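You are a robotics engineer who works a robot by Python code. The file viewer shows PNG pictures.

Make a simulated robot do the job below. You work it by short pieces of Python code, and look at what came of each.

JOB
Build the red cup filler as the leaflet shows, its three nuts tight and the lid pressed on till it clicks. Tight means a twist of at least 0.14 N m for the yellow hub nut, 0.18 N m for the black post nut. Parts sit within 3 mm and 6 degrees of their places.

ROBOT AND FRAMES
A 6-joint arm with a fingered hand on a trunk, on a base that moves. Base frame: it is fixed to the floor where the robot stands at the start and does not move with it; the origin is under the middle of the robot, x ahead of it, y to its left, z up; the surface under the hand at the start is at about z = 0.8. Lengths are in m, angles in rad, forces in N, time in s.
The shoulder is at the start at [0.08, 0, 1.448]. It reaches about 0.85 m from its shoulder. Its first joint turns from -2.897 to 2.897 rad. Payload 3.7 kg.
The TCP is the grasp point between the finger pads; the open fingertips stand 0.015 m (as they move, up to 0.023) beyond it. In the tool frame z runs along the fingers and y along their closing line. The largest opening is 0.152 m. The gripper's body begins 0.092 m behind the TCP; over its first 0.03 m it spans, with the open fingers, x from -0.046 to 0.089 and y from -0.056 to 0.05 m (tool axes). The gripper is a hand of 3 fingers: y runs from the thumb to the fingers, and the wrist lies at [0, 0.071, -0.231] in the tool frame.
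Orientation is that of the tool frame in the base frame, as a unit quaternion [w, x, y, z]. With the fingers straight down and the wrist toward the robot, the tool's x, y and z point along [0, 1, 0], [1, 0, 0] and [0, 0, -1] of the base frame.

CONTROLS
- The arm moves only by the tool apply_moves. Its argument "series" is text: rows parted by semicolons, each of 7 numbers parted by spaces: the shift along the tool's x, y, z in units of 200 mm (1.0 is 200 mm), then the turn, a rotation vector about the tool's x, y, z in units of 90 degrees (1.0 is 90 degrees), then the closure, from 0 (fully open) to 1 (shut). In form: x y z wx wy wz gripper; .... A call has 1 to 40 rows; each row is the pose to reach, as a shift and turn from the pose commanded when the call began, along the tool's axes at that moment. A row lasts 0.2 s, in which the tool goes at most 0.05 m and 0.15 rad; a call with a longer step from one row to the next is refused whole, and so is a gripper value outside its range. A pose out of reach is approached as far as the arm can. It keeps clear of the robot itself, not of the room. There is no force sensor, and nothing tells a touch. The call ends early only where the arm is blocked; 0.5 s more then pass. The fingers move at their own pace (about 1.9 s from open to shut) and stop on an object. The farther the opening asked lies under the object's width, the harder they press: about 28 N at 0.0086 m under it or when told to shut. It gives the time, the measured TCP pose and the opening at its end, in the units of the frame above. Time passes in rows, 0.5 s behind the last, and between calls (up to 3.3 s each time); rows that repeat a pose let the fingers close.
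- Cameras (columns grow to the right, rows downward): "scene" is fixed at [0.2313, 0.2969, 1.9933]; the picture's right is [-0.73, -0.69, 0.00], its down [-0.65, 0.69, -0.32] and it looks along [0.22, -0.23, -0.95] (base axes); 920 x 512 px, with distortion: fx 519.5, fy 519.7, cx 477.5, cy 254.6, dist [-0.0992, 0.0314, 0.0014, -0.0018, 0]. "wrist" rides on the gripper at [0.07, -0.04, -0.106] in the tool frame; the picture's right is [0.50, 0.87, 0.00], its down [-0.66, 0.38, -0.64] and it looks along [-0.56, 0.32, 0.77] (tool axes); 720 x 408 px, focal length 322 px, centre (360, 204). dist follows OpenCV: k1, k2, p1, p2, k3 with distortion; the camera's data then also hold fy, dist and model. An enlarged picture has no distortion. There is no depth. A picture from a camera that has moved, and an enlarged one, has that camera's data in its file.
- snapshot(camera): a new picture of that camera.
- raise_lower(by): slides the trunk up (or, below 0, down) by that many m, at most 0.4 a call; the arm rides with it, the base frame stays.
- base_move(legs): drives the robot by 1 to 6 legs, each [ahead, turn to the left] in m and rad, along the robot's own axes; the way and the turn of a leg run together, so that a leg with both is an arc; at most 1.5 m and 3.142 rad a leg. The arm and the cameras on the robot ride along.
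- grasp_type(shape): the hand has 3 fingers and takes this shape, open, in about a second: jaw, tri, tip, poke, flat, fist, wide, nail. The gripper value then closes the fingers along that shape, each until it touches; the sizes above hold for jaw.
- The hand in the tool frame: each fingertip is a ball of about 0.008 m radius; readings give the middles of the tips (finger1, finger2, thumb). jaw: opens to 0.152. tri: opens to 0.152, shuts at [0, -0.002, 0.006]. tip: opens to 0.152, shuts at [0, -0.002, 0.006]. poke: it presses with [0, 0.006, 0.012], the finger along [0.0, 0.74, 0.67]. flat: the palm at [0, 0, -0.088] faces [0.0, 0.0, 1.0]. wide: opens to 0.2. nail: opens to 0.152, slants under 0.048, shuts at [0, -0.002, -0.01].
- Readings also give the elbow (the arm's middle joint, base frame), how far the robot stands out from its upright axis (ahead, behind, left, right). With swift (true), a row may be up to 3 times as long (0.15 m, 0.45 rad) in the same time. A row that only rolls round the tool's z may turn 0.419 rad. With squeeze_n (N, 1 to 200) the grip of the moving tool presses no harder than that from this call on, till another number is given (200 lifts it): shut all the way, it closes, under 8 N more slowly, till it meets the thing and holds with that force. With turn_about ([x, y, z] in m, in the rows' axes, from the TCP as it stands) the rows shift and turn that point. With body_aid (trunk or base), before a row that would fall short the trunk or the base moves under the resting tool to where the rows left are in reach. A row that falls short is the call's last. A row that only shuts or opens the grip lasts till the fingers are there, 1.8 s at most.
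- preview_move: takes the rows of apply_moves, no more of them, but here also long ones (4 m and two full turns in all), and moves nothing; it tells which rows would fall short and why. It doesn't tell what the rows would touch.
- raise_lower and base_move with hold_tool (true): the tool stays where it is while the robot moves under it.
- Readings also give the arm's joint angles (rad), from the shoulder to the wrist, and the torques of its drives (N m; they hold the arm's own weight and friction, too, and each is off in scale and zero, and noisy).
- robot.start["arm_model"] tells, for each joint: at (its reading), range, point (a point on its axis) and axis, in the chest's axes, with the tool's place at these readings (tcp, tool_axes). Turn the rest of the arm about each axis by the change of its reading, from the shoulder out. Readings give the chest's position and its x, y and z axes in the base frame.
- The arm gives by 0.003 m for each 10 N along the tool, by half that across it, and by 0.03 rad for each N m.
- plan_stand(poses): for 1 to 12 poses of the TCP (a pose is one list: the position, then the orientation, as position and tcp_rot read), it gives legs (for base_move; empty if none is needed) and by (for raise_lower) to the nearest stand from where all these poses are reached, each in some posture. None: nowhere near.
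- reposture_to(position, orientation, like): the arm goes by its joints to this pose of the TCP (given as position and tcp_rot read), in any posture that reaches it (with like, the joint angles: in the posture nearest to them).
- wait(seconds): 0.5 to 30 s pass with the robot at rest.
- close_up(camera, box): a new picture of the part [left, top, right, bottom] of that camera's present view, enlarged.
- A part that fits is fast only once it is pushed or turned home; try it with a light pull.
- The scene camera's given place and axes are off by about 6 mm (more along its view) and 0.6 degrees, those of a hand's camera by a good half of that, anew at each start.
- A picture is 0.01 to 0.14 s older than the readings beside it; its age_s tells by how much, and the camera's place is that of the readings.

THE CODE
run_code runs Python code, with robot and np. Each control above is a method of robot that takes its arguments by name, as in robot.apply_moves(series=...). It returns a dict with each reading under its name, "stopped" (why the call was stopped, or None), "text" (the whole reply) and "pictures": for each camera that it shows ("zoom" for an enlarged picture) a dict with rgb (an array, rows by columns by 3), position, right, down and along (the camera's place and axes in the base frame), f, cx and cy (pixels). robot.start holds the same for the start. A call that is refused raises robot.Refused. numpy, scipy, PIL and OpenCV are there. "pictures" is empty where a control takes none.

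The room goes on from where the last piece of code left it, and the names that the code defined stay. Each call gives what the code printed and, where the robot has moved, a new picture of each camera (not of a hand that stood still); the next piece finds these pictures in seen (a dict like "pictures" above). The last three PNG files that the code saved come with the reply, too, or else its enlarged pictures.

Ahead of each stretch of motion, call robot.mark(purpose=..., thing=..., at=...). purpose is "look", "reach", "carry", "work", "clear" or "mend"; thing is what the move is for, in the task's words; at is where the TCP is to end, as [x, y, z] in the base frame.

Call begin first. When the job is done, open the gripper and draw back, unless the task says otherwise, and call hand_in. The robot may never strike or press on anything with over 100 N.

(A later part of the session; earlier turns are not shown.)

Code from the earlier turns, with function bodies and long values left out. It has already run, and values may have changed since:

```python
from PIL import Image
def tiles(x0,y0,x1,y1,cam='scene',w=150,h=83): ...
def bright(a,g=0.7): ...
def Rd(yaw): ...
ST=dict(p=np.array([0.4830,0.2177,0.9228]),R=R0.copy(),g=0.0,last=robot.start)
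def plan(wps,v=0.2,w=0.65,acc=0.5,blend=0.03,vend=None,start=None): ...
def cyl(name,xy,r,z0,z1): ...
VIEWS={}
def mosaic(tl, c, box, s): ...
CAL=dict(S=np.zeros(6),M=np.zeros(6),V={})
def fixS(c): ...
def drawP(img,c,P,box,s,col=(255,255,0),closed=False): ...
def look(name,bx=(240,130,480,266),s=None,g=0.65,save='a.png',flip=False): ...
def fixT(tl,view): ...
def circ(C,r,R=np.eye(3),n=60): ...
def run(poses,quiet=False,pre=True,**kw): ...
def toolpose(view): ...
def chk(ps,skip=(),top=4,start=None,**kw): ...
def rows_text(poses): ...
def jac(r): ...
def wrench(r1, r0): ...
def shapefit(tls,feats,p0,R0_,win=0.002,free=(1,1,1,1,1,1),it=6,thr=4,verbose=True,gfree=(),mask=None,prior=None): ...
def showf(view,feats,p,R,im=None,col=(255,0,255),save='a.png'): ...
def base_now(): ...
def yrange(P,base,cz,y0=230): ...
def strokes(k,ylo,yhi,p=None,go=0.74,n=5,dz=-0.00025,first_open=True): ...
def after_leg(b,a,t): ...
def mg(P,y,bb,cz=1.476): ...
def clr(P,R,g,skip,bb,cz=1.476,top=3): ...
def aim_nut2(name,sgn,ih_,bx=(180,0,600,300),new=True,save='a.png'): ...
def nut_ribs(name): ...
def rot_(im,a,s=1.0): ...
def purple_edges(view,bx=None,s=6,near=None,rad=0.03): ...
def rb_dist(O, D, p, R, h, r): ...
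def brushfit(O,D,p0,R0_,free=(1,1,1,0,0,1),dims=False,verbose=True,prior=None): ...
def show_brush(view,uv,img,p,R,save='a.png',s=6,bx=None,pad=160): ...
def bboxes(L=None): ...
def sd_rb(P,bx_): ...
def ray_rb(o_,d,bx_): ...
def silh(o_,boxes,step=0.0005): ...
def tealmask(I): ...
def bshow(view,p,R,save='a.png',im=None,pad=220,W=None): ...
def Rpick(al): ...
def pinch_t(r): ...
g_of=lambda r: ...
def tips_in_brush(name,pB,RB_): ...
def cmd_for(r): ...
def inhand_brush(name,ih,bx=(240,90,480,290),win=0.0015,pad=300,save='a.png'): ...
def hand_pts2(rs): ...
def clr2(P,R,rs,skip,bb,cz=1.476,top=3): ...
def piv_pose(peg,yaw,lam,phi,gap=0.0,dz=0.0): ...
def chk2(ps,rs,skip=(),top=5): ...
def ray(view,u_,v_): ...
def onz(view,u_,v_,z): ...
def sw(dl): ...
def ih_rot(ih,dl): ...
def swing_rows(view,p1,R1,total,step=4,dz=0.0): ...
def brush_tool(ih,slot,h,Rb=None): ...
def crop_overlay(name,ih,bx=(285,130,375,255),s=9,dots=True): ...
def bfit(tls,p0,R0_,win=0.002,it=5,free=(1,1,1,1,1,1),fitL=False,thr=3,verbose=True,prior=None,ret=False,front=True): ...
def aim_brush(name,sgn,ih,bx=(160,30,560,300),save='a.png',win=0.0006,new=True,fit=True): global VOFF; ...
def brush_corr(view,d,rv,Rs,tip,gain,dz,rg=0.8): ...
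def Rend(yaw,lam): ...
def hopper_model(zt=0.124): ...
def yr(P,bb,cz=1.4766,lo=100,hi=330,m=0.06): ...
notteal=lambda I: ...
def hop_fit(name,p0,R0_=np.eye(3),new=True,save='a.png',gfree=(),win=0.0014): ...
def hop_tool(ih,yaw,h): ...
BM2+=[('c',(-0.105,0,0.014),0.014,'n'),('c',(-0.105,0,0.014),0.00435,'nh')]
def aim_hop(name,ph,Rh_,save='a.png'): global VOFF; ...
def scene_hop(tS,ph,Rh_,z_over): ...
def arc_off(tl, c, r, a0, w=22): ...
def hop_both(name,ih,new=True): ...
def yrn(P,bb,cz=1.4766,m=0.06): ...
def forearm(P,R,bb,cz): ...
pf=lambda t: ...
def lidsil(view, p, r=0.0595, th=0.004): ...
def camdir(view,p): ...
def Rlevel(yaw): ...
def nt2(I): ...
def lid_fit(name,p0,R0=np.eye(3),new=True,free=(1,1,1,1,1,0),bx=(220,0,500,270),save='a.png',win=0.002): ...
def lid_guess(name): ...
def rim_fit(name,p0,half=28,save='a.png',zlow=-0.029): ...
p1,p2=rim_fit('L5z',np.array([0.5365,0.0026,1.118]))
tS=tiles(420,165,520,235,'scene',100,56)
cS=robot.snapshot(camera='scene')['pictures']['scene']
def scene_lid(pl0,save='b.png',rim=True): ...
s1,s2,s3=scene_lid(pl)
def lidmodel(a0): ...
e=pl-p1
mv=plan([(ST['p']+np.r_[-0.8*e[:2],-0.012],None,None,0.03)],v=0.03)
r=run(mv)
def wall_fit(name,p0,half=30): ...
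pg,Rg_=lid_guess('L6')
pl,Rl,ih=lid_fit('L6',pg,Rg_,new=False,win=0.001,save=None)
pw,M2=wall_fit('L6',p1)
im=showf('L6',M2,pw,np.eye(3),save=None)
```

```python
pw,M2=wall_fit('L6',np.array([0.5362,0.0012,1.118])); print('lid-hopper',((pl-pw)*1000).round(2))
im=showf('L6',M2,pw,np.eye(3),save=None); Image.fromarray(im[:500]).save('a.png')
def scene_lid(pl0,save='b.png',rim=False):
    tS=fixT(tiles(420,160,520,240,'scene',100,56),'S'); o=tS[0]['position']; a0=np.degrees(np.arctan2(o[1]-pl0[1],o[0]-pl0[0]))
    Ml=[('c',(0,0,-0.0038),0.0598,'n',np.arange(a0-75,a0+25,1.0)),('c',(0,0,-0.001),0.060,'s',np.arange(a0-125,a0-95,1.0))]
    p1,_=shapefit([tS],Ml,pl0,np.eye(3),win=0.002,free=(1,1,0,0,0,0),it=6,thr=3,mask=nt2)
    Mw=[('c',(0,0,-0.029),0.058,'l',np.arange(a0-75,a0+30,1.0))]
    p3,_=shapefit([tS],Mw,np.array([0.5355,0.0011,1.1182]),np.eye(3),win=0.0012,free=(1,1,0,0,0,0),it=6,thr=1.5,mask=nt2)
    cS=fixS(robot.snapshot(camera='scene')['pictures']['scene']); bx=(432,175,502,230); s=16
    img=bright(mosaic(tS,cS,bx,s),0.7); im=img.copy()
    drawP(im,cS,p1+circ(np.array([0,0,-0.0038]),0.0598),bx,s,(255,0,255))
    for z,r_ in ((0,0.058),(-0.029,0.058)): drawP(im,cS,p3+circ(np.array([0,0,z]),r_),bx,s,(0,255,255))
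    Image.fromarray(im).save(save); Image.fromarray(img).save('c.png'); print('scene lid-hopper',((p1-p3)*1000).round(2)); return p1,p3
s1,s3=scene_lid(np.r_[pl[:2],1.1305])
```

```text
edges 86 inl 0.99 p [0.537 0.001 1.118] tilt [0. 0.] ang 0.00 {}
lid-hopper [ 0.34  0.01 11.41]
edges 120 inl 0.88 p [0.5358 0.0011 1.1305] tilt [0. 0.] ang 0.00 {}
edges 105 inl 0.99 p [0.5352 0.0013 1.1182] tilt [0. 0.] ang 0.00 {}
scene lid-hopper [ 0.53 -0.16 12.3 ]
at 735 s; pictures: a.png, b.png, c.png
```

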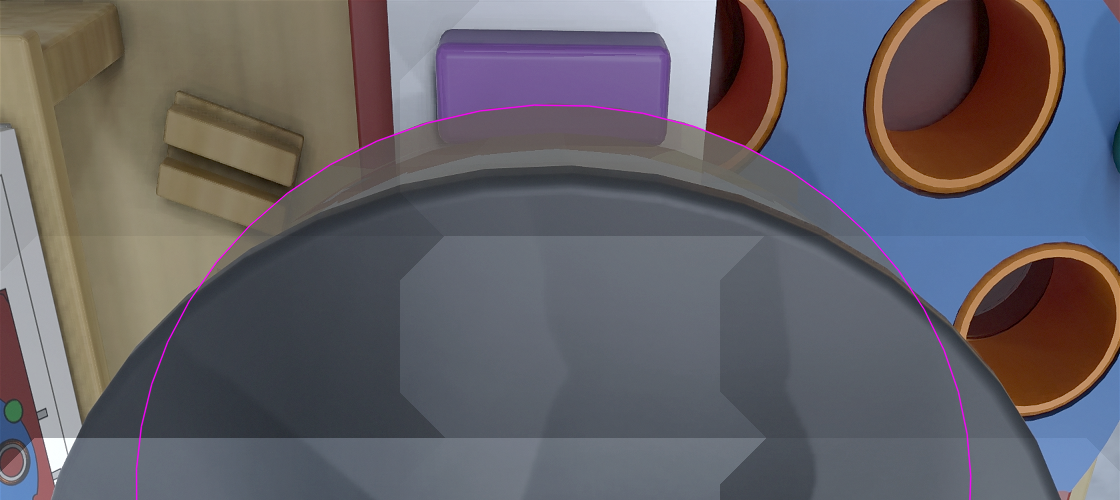

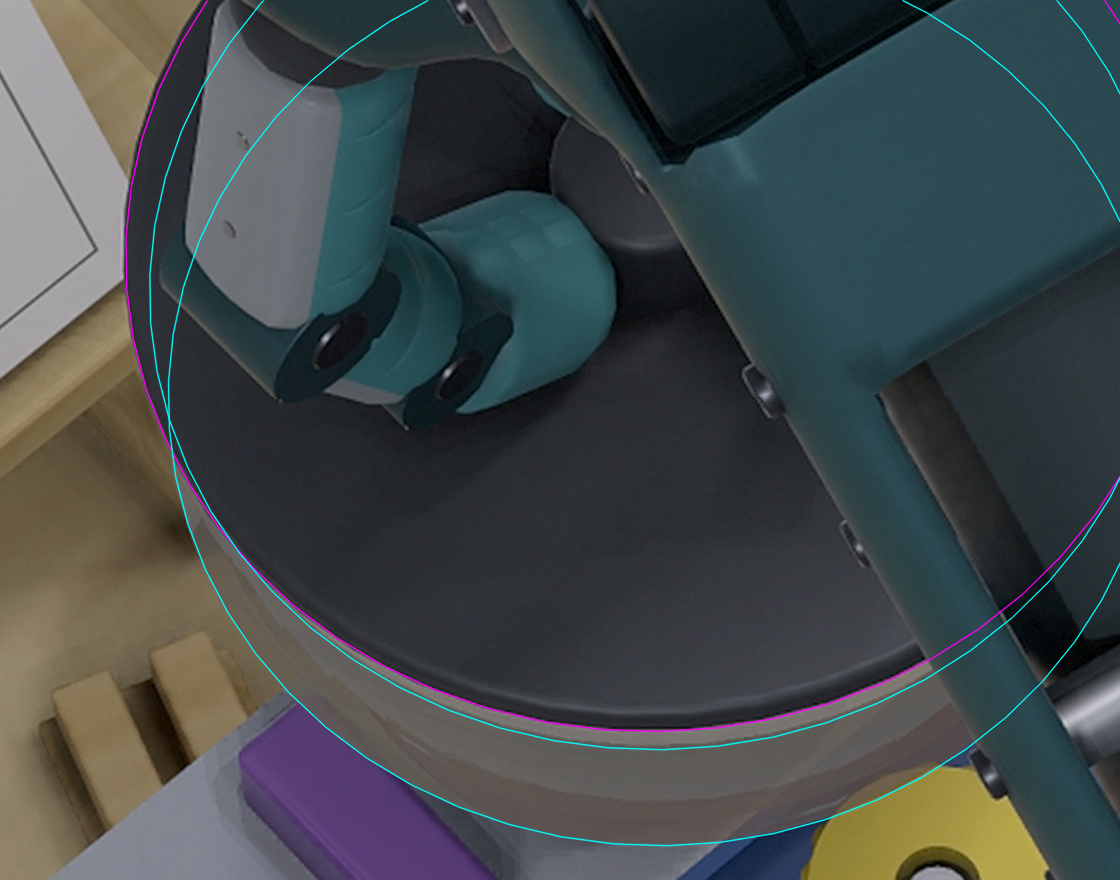

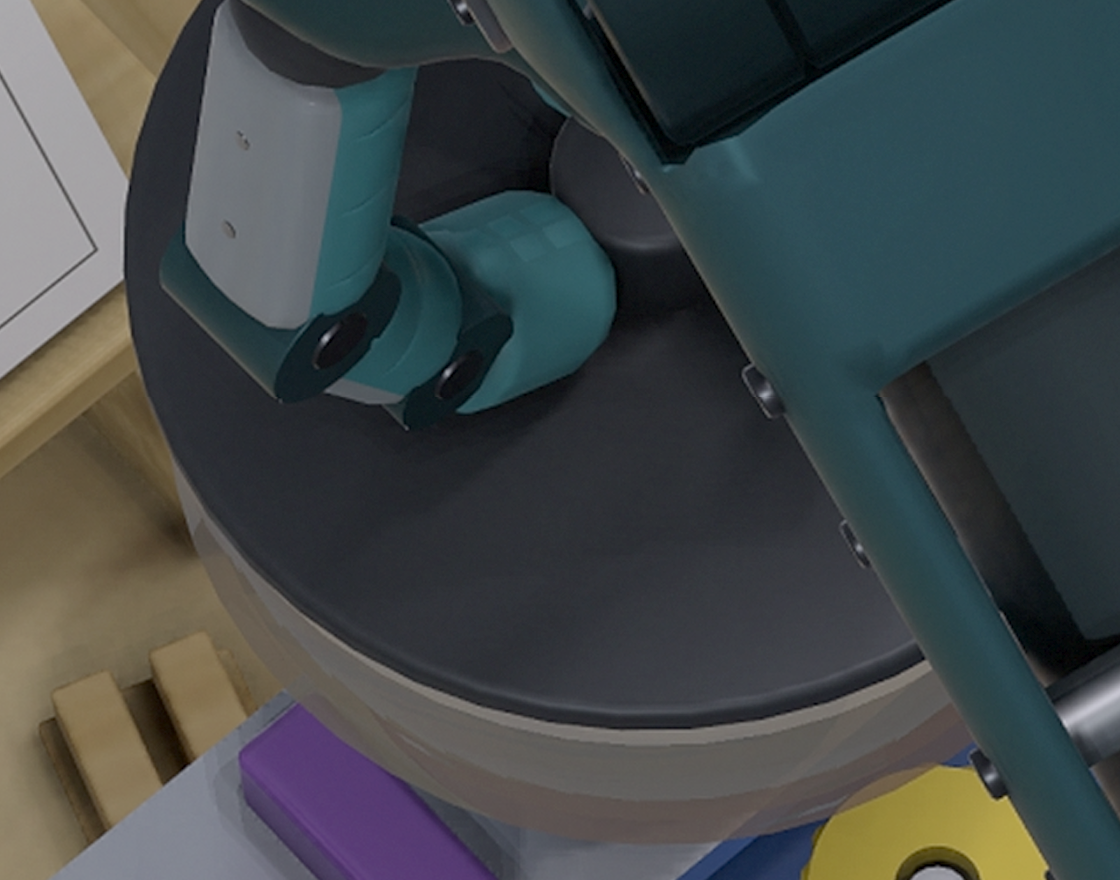

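```python
r_free=ST['last']
r=run(plan([(ST['p']+[-0.0004,0.0001,-0.0085],None,None,0.015)],v=0.015)); wrench(r,r_free); print(r['fingertips'])
def lid_state(name):
    look(name,bx=(220,0,500,270),s=4,save=None); CAL['V'][name]=np.zeros(6)
    pg,Rg_=lid_guess(name); pl,Rl,ih=lid_fit(name,pg,Rg_,new=False,win=0.0015,save='a.png')
    pw,M2=wall_fit(name,np.r_[pl[:2],1.118]); print('lid-hopper',((pl-pw)*1000).round(2)); return pl,Rl,ih,pw
def scene_z(z0,save='b.png'):
    # height of the lid from the scene view, with the lid taken as concentric along the view
    s1,s3=scene_lid(np.array([0.5354,0.0012,z0]),save=save); d=s1-s3; o=np.array([0.2313,0.2969,1.9933]); u=(o-s3)[:2]; k=np.linalg.norm(u)/(o[2]-s3[2]); u/=np.linalg.norm(u)
    print('disc top over rim if concentric %.2f mm, across %.2f'%((d[2]-d[:2]@u/k)*1000,(d[0]*u[1]-d[1]*u[0])*1000))
pl,Rl,ih,pw=lid_state('L7'); scene_z(1.1225)
```

```text
t 736.4 pos [ 0.5373 -0.0004  1.1387] err mm [ 2.1 -2.4  1.2] rot err deg [-0.27  0.19  0.46] w 0.0264 stopped None
dtau [-0.51 -2.    0.44 -0.04 -0.24  0.08] wrench [-1.73  6.51 -2.99 -1.49 -0.37  0.03] | regularised [ 0.09  1.3  -0.17 -0.05  0.01 -0.11]
[[0.0146, 0.0088, 0.0033], [-0.0148, 0.0072, 0.0039], [-0.0005, -0.0152, 0.0028]]
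L7 mount [ 0.0689 -0.0392 -0.1041]
edges 164 inl 0.85 p [0.5363 0.003  1.1231] tilt [0.12 0.08] ang -0.00 {}
in hand [-0.69  1.58 14.52] axis in tool [0.61 0.3 ] tilt [0.12 0.08]
edges 86 inl 0.99 p [0.5359 0.0027 1.118 ] tilt [0. 0.] ang 0.00 {}
lid-hopper [0.36 0.26 5.12]
edges 130 inl 1.00 p [0.536  0.001  1.1225] tilt [0. 0.] ang 0.00 {}
edges 105 inl 1.00 p [0.5352 0.0013 1.1182] tilt [0. 0.] ang 0.00 {}
scene lid-hopper [ 0.75 -0.31  4.3 ]
disc top over rim if concentric 5.85 mm, across 0.30
at 736 s; pictures: scene, wrist, a.png, b.png, c.png
```

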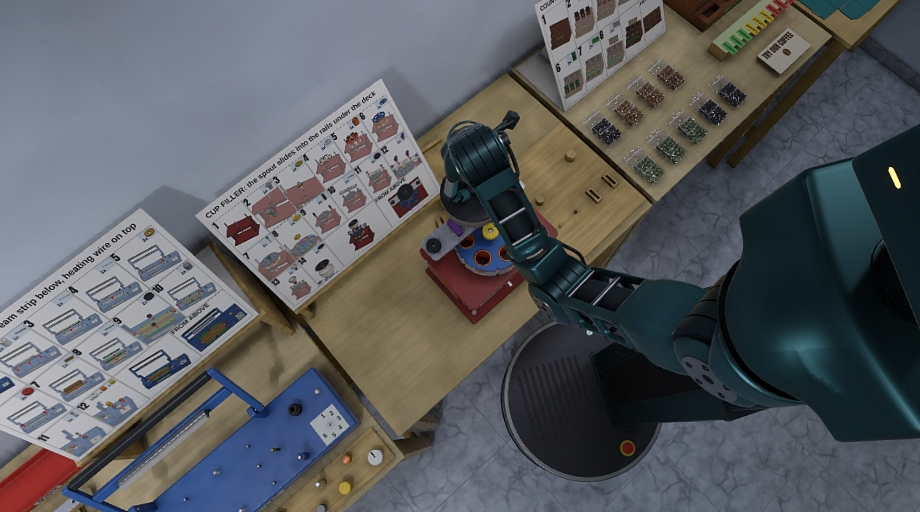

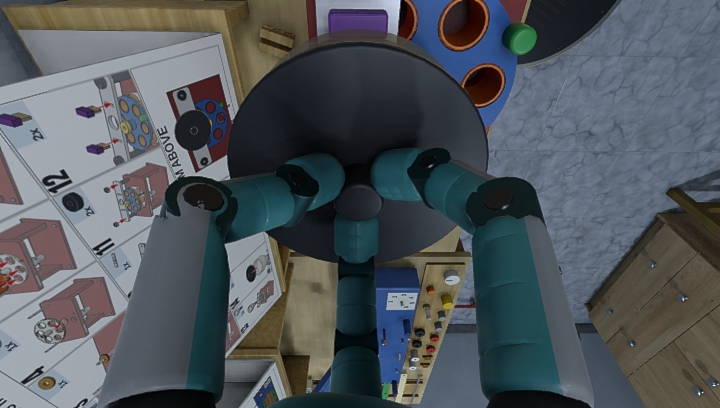

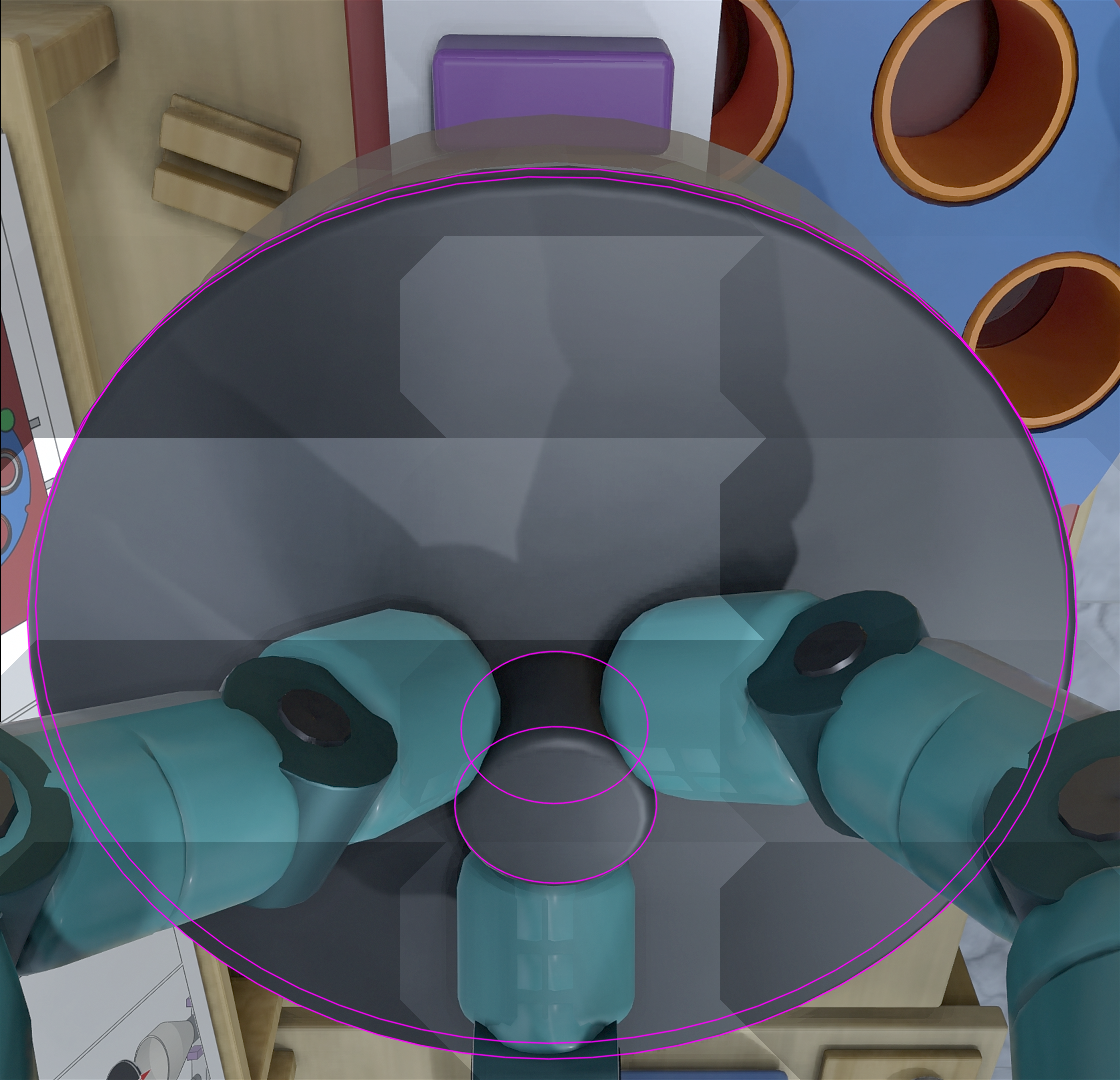

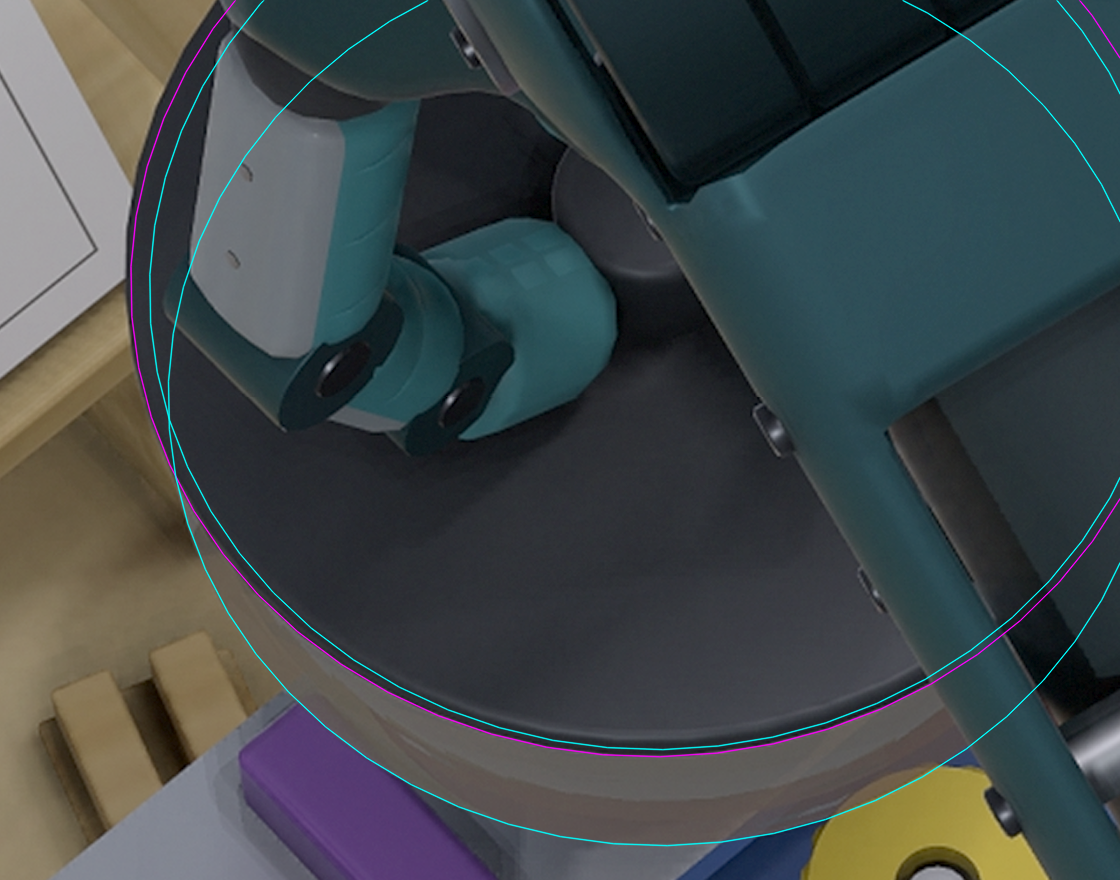

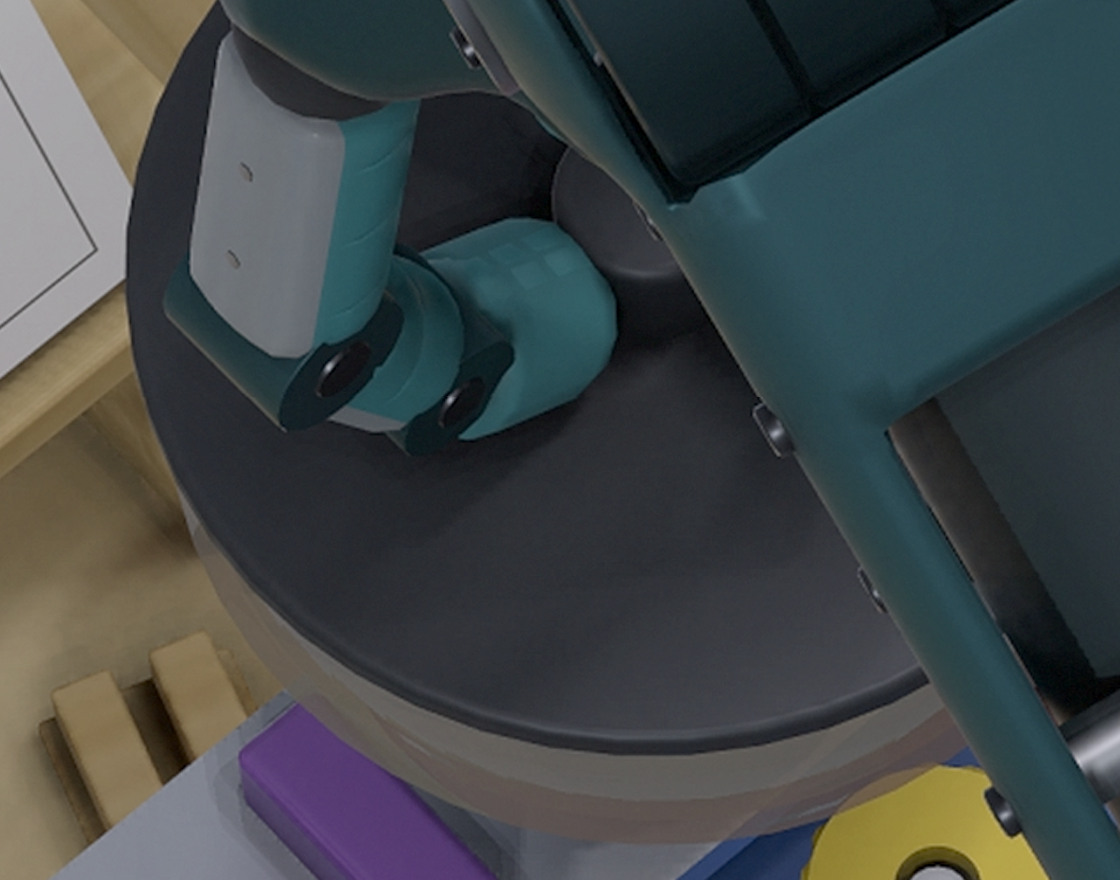

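```python
def zl():
    tS=fixT(tiles(420,160,520,240,'scene',100,56),'S'); o=tS[0]['position']; a0=np.degrees(np.arctan2(o[1]-0.0012,o[0]-0.5354))
    Ml=[('c',(0,0,-0.0038),0.0598,'n',np.arange(a0-75,a0+25,1.0)),('c',(0,0,-0.001),0.060,'s',np.arange(a0-125,a0-95,1.0))]
    s1,_=shapefit([tS],Ml,np.array([0.5356,0.0012,1.1225]),np.eye(3),win=0.002,free=(1,1,0,0,0,0),it=6,thr=3,mask=nt2,verbose=False)
    Mw=[('c',(0,0,-0.029),0.058,'l',np.arange(a0-75,a0+30,1.0))]
    s3,_=shapefit([tS],Mw,np.array([0.5355,0.0011,1.1182]),np.eye(3),win=0.0012,free=(1,1,0,0,0,0),it=6,thr=1.5,mask=nt2,verbose=False)
    d=s1-s3; u=(o-s3)[:2]; k=np.linalg.norm(u)/(o[2]-s3[2]); u/=np.linalg.norm(u)
    print('hopper',(s3[:2]*1000).round(2),'lid',(s1[:2]*1000).round(2),'disc top over rim %.2f mm, across %.2f'%((d[2]-d[:2]@u/k)*1000,(d[0]*u[1]-d[1]*u[0])*1000))
    return s1,s3
zl()
robot.mark(purpose='work',thing='black lid',at=[0.5365,0.0005,1.135])
z_touch=ST['p'][2]
r=run(plan([(ST['p']+[0,0,-0.005],None,None,0.012)],v=0.012)); wrench(r,r_free); print(r['fingertips']); zl()
pl,Rl,ih,pw=lid_state('L8')
```

```text
hopper [535.25   1.3 ] lid [535.99   0.99] disc top over rim 5.86 mm, across 0.29
t 737.5 pos [0.538  0.0004 1.1359] err mm [ 2.8 -1.6  3.4] rot err deg [-0.21 -0.17  0.46] w 0.027 stopped None
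dtau [-0.1  -5.43 -1.83 -0.12 -1.01 -0.09] wrench [ -2.12   5.64 -10.29  -1.11  -0.06  -0.07] | regularised [-1.53  1.89 -8.07 -0.04  0.03 -0.1 ]
[[0.0146, 0.0088, 0.0033], [-0.0149, 0.0083, 0.0027], [-0.0005, -0.0152, 0.0028]]
hopper [535.24   1.29] lid [535.93   0.94] disc top over rim 5.86 mm, across 0.23
L8 mount [ 0.0701 -0.0386 -0.1068]
edges 156 inl 0.91 p [0.5359 0.0031 1.1238] tilt [0.11 0.12] ang -0.00 {}
in hand [-0.68  1.61 13.81] axis in tool [0.32 0.08] tilt [0.11 0.12]
edges 86 inl 0.99 p [0.5356 0.0032 1.118 ] tilt [0. 0.] ang 0.00 {}
lid-hopper [ 0.33 -0.03  5.75]
at 738 s; pictures: scene, wrist, a.png
```

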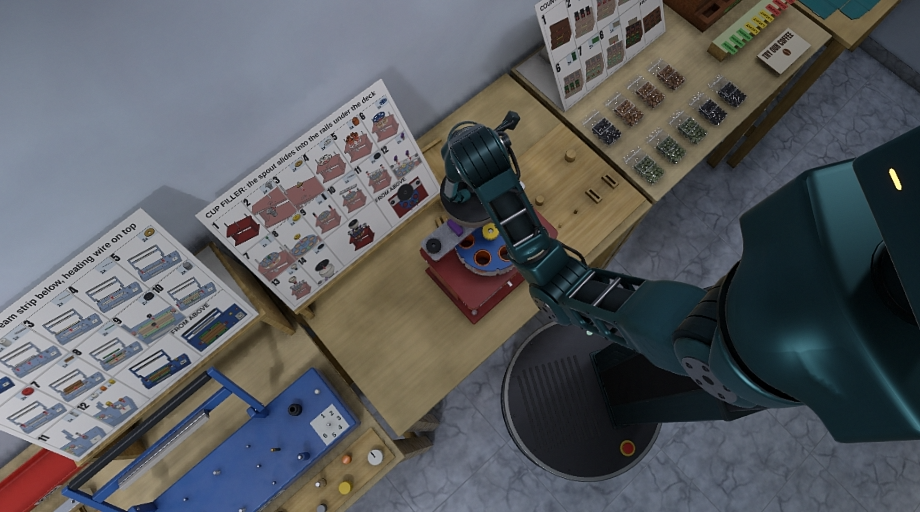

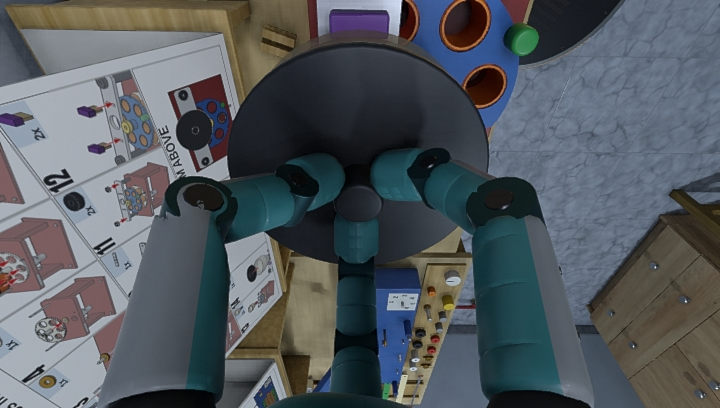

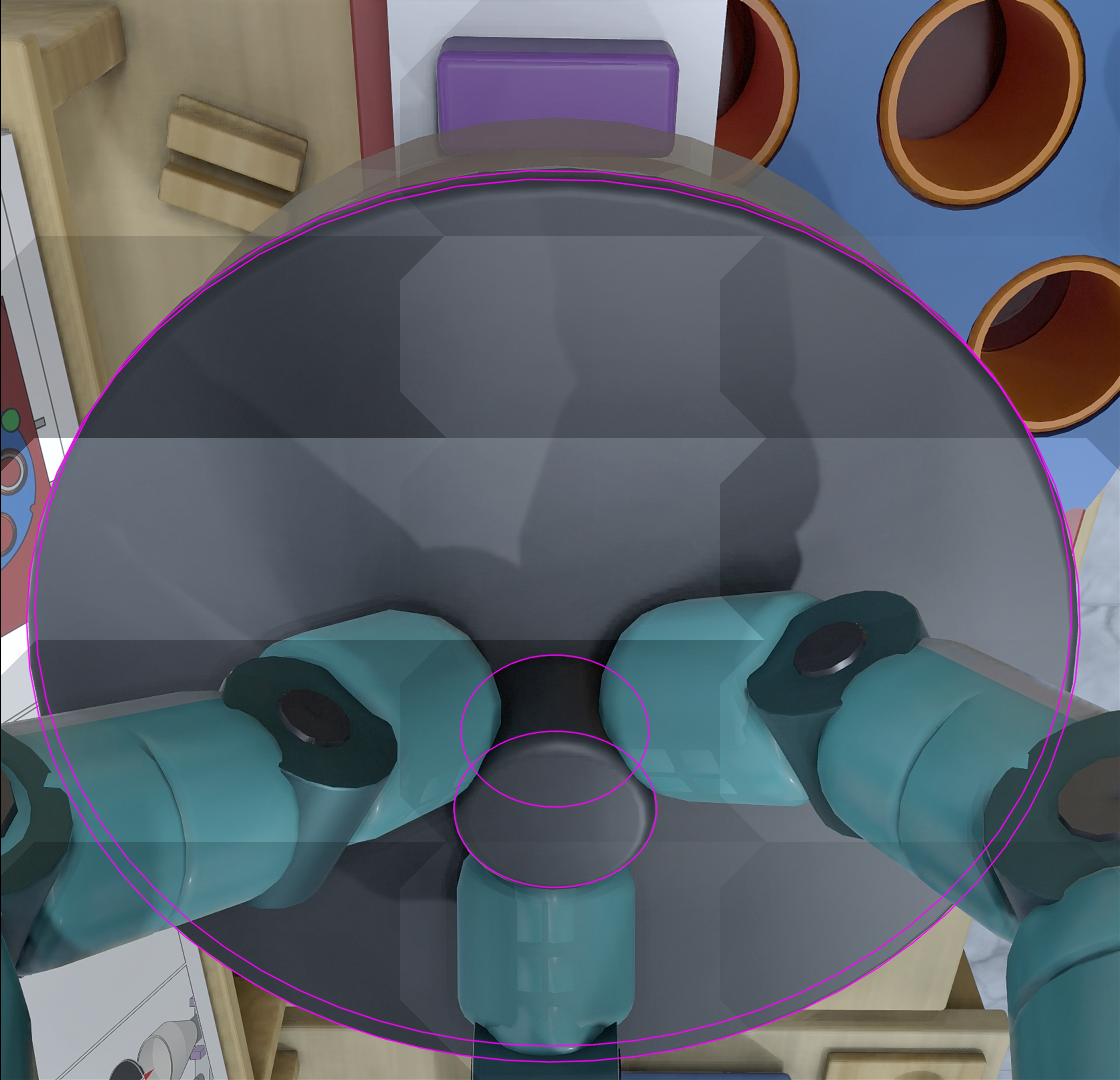

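```python
r=run(plan([(ST['p']+[0,0,-0.0055],None,None,0.012)],v=0.012)); wrench(r,r_free); print(r['fingertips']); zl()
pl,Rl,ih,pw=lid_state('L9')
```

```text
t 738.6 pos [0.5377 0.0013 1.1356] err mm [ 2.5 -0.7  8.6] rot err deg [-0.2  -0.42  0.46] w 0.0269 stopped None
dtau [ 0.02 -9.49 -3.45  0.11 -1.23  0.03] wrench [ -3.61   7.46 -20.16  -1.93  -0.59   0.06] | regularised [ -0.89   0.77 -16.22  -0.06   0.01  -0.14]
[[0.0146, 0.0088, 0.0033], [-0.0149, 0.0083, 0.0027], [-0.0005, -0.0152, 0.0028]]
hopper [535.23   1.29] lid [535.23   1.22] disc top over rim 4.41 mm, across -0.06
L9 mount [ 0.0708 -0.0406 -0.1047]
edges 176 inl 0.93 p [0.537  0.0026 1.1216] tilt [ 0.15 -0.01] ang 0.00 {}
in hand [-0.68  1.67 13.64] axis in tool [ 0.2  -0.15] tilt [ 0.15 -0.01]
edges 86 inl 0.99 p [0.5369 0.0024 1.118 ] tilt [0. 0.] ang 0.00 {}
lid-hopper [0.06 0.18 3.6 ]
at 739 s; pictures: scene, wrist, a.png
```

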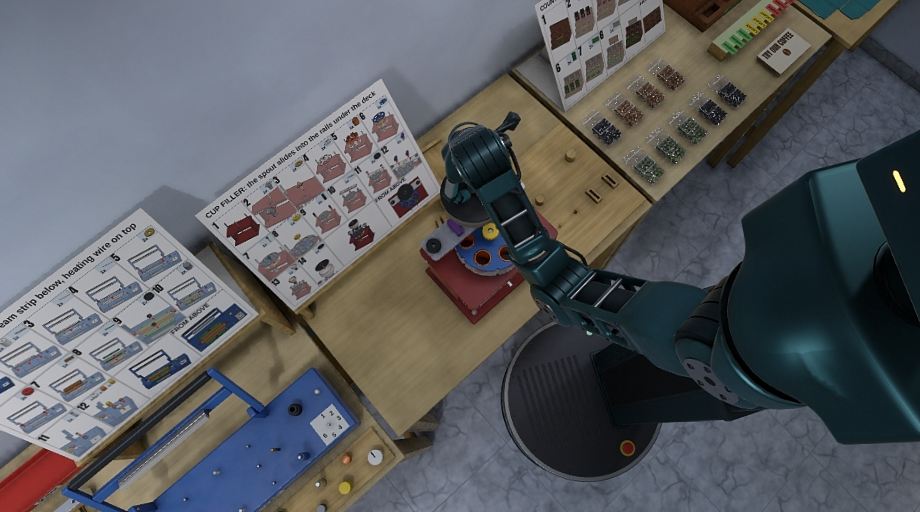

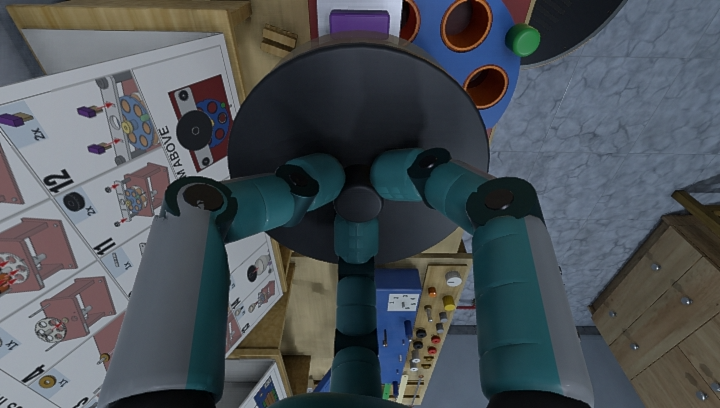

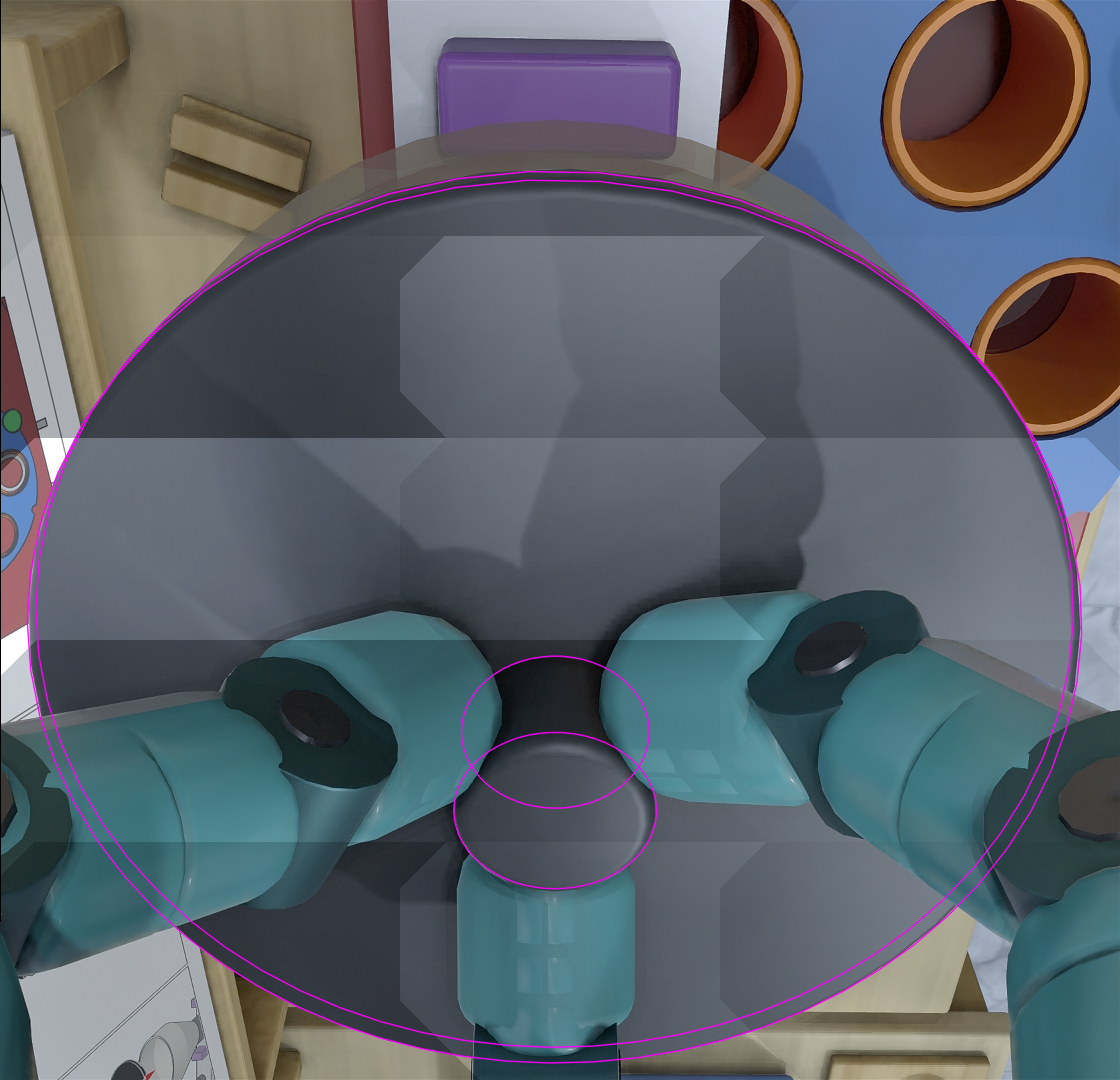

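```python
r_press=ST['last']; print(ST['p'])
r=run(plan([(np.r_[ST['p'][:2],1.1392],None,None,0.02)],v=0.02)); wrench(r,r_free); print(r['fingertips']); zl()
pl,Rl,ih,pw=lid_state('L10')
```

```text
[0.5352 0.002  1.127 ]
t 739.9 pos [ 0.5373 -0.0007  1.1397] err mm [ 2.1 -2.7  0.5] rot err deg [-0.11  0.14  0.46] w 0.0272 stopped None
dtau [-0.6   0.44  0.67 -0.14 -0.03  0.08] wrench [ 0.8   2.64  1.76 -0.5   0.22 -0.18] | regularised [ 0.21  0.99  2.63 -0.03  0.04 -0.12]
[[0.0146, 0.0088, 0.0033], [-0.0149, 0.0083, 0.0027], [-0.0005, -0.0152, 0.0028]]
hopper [536.15   0.68] lid [536.31   0.58] disc top over rim 4.68 mm, across 0.04
L10 mount [ 0.0688 -0.0392 -0.1039]
edges 158 inl 0.87 p [0.5363 0.0027 1.1241] tilt [0.16 0.11] ang -0.00 {}
in hand [-0.65  1.45 14.24] axis in tool [0.48 0.44] tilt [0.16 0.11]
edges 86 inl 1.00 p [0.5363 0.003  1.118 ] tilt [0. 0.] ang 0.00 {}
lid-hopper [ 0.02 -0.28  6.12]
at 740 s; pictures: scene, wrist, a.png
```

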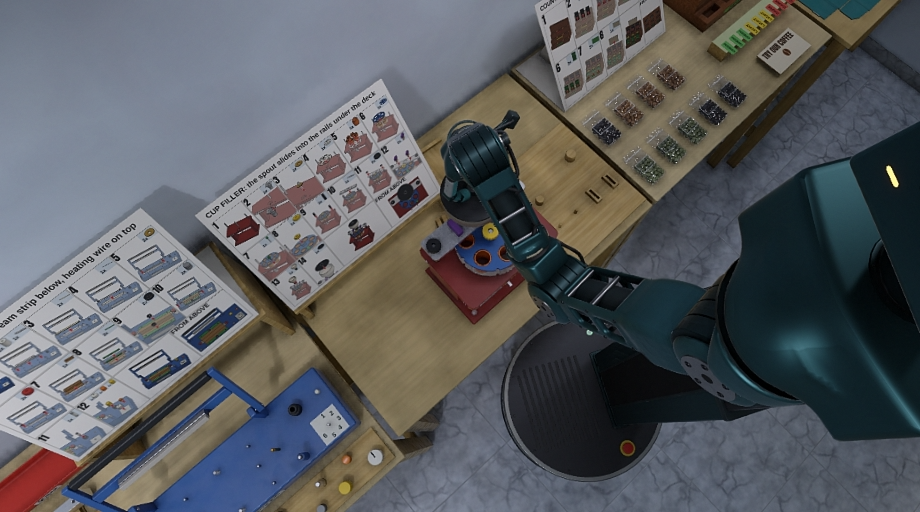

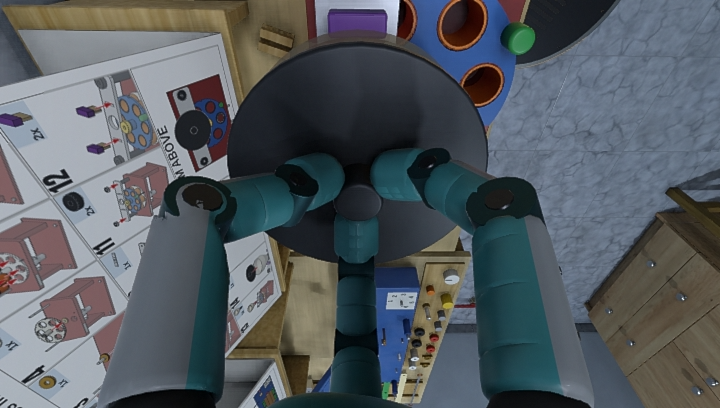

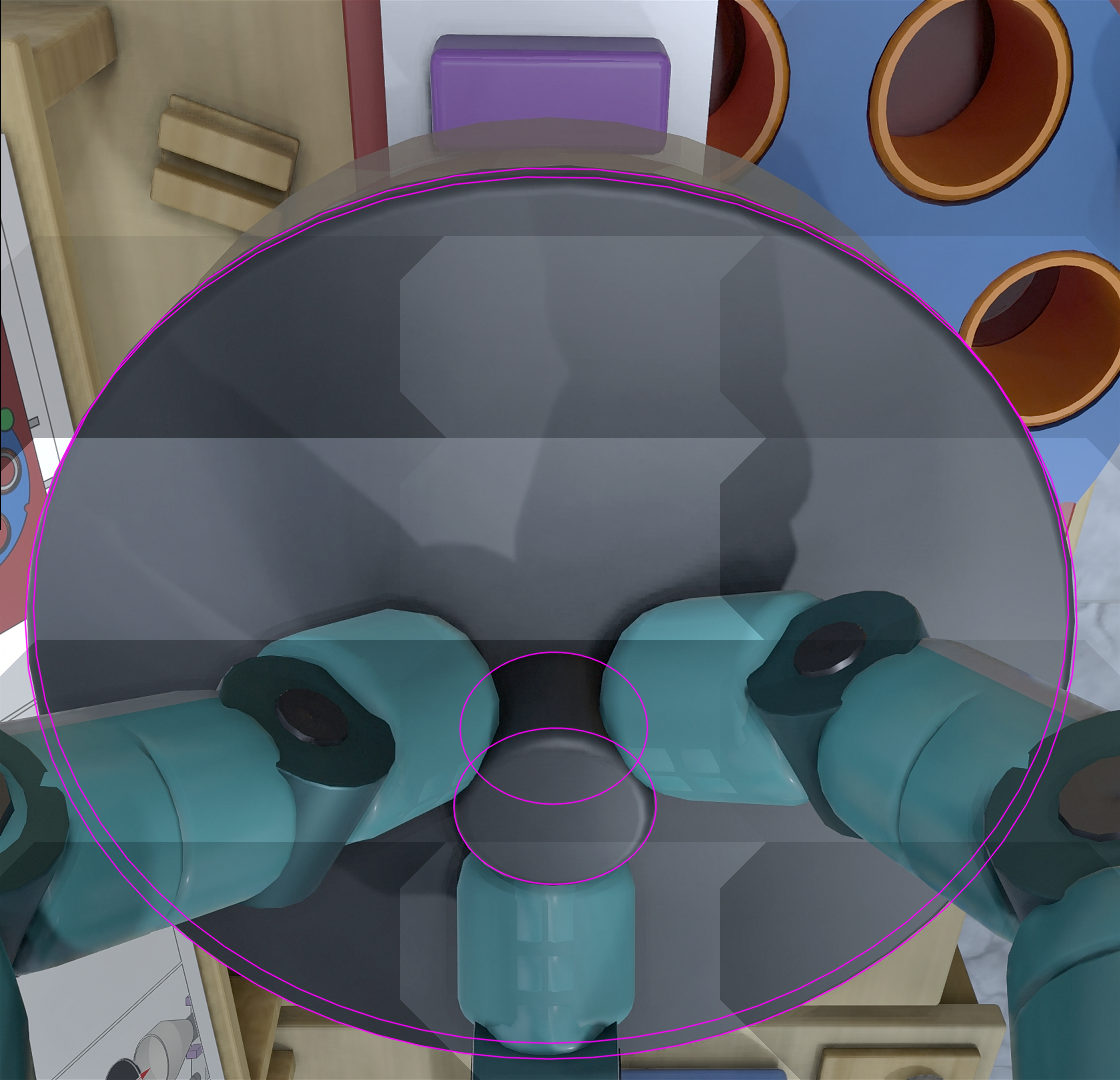

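```python
r=run(plan([(np.r_[ST['p'][:2],1.1340],None,None,0.012)],v=0.012)); wrench(r,r_free); zl()
bb=base_now()
for P in ([0.5352,0.002,1.155],[0.50,0.06,1.16],[0.47,0.12,1.16],[0.44,0.18,1.16],[0.42,0.22,1.15],[0.40,0.25,1.15]):
    print(P,yrn(np.array(P),bb),clr(np.array(P),Rd(150),0.6,(),bb))
```

```text
t 741.0 pos [ 0.5376 -0.0001  1.1354] err mm [ 2.4 -2.1  1.4] rot err deg [-0.16 -0.01  0.46] w 0.0271 stopped None
dtau [-0.19 -2.18 -0.98 -0.07 -0.11  0.03] wrench [ 0.27  1.03 -5.39 -0.53  0.14 -0.1 ] | regularised [-0.04 -0.69 -4.34 -0.03  0.03 -0.06]
hopper [535.43   0.95] lid [535.48   0.78] disc top over rim 4.63 mm, across -0.09
[0.5352, 0.002, 1.155] (136, 156) e 0.0 mg 0.12 q3 2.07 [(22, 'hopper:f0.0'), (51, 'hcone1:f0.0'), (71, 'hcone2:f0.0')]
[0.5, 0.06, 1.16] None e 0.0 mg 0.00 q3 2.21 [(27, 'hopper:f2.0'), (56, 'hcone1:f2.0'), (76, 'hcone2:f2.0')]
[0.47, 0.12, 1.16] None e 0.0 mg -0.07 q3 2.27 [(50, 'hopper:f2.0'), (76, 'hcone1:f2.0'), (100, 'hcone2:f2.0')]
[0.44, 0.18, 1.16] None e 0.0 mg -0.13 q3 2.28 [(109, 'hopper:f2.0'), (129, 'hcone1:f2.0'), (137, 'bnL:f2.0')]
[0.42, 0.22, 1.15] None e 0.0 mg -0.14 q3 2.24 [(148, 'hopper:f2.1'), (156, 'bnL:f2.0'), (156, 'bridgeP:f2.0')]
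[0.4, 0.25, 1.15] None e 0.0 mg -0.18 q3 2.22 [(180, 'bridgeP:f2.0'), (180, 'hopper:f2.2'), (183, 'bnL:f2.0')]
at 741 s; pictures: scene, wrist, 4367_zoom.png, 4368_zoom.png
```

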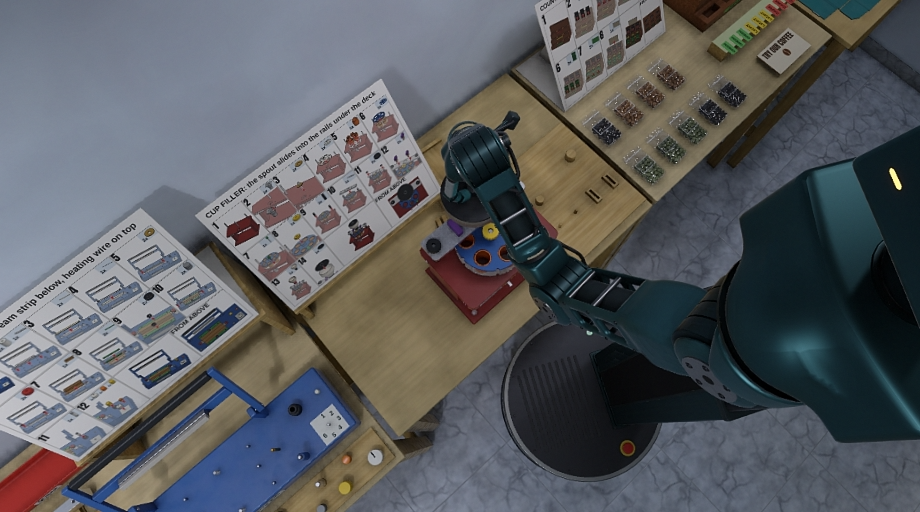

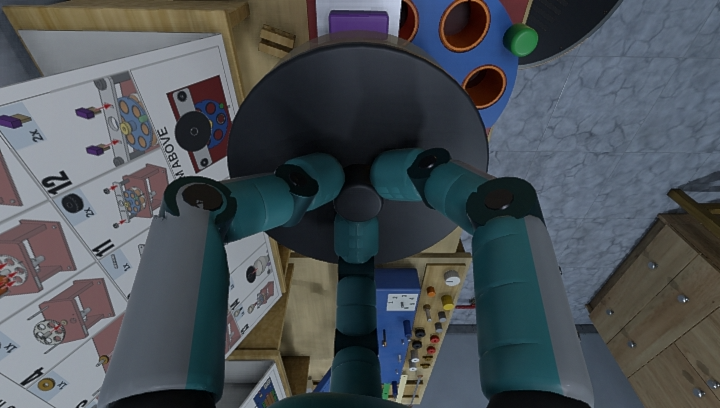

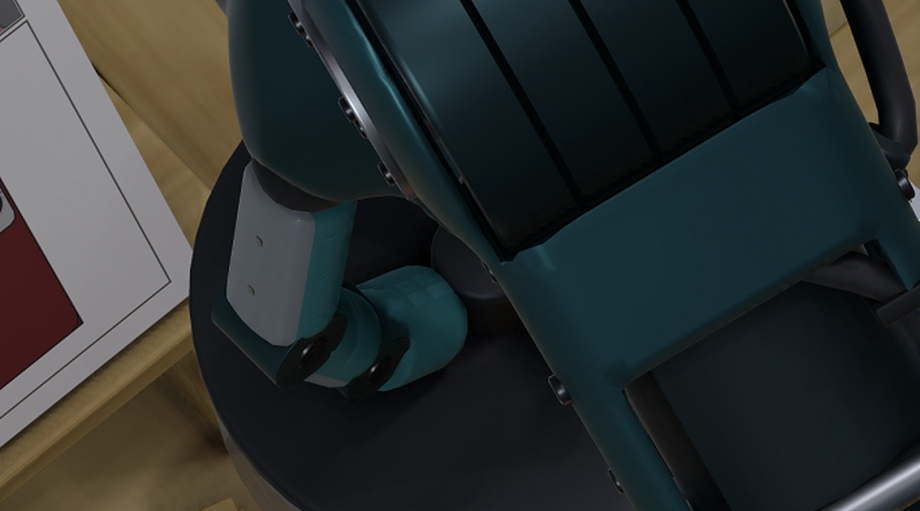

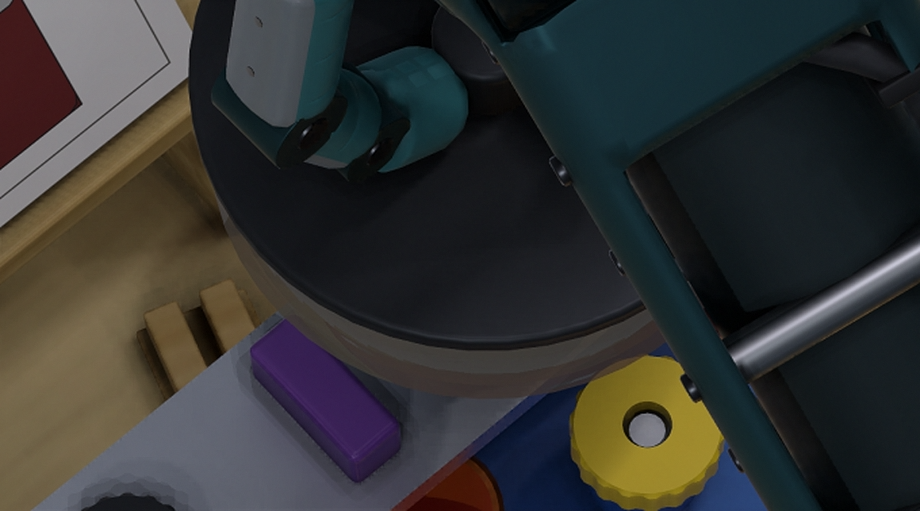

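```python
cyl('lid',[0.5355,0.0012],0.0605,1.118,1.1225); cyl('lidk',[0.5355,0.0012],0.0112,1.118,1.139)
p_=ST['p'].copy()
st=(p_,ST['R'],0.82)
out=plan([(p_+[0,0,0.024],None,0.66,0.05),(np.array([0.548,0.08,1.159]),Rd(150),0.45,0.12),(np.array([0.565,0.17,1.158]),Rd(153),0.2,0.16),(np.array([0.565,0.27,1.15]),Rd(158),0.0,0.16)],v=0.16,blend=0.01,start=st)
chk(out,start=st,top=5); print(len(out)); print(np.array([np.r_[p,g] for p,R,g in out]))
print(robot.preview_move(series=rows_text([st]+out))['text'])
```

```text
rows 42 ik err 0.0000 margin 0.09 end q [ 0.46  0.68  1.64 -0.56 -1.81 -2.48] max dq 0.02
clear: lidk -1mm(f2.0,row 0), lid 2mm(f2.0,row 0), hopper 6mm(f2.0,row 0), hcone1 35mm(f2.0,row 0), hcone2 55mm(f2.0,row 0)
14
[[ 0.5352  0.002   1.1425  0.7636]
 [ 0.5353  0.0024  1.1515  0.7012]
 [ 0.5361  0.0072  1.1573  0.6482]
 [ 0.5394  0.0274  1.1583  0.5917]
 [ 0.543   0.0496  1.1586  0.532 ]
 [ 0.5466  0.0717  1.1589  0.4723]
 [ 0.5512  0.097   1.1588  0.4029]
 [ 0.5568  0.1264  1.1585  0.3211]
 [ 0.5623  0.1558  1.1582  0.2394]
 [ 0.565   0.1855  1.1568  0.169 ]
 [ 0.565   0.2153  1.1544  0.1093]
 [ 0.565   0.2434  1.1521  0.0531]
 [ 0.565   0.262   1.1506  0.0161]
 [ 0.565   0.27    1.15   -0.    ]]
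every row is in reach
fingertips at the last pose, as now bent (base frame): [[0.554, 0.259, 1.146], [0.564, 0.286, 1.146], [0.58, 0.263, 1.146]]
at 741 s; pictures: scene, wrist
```

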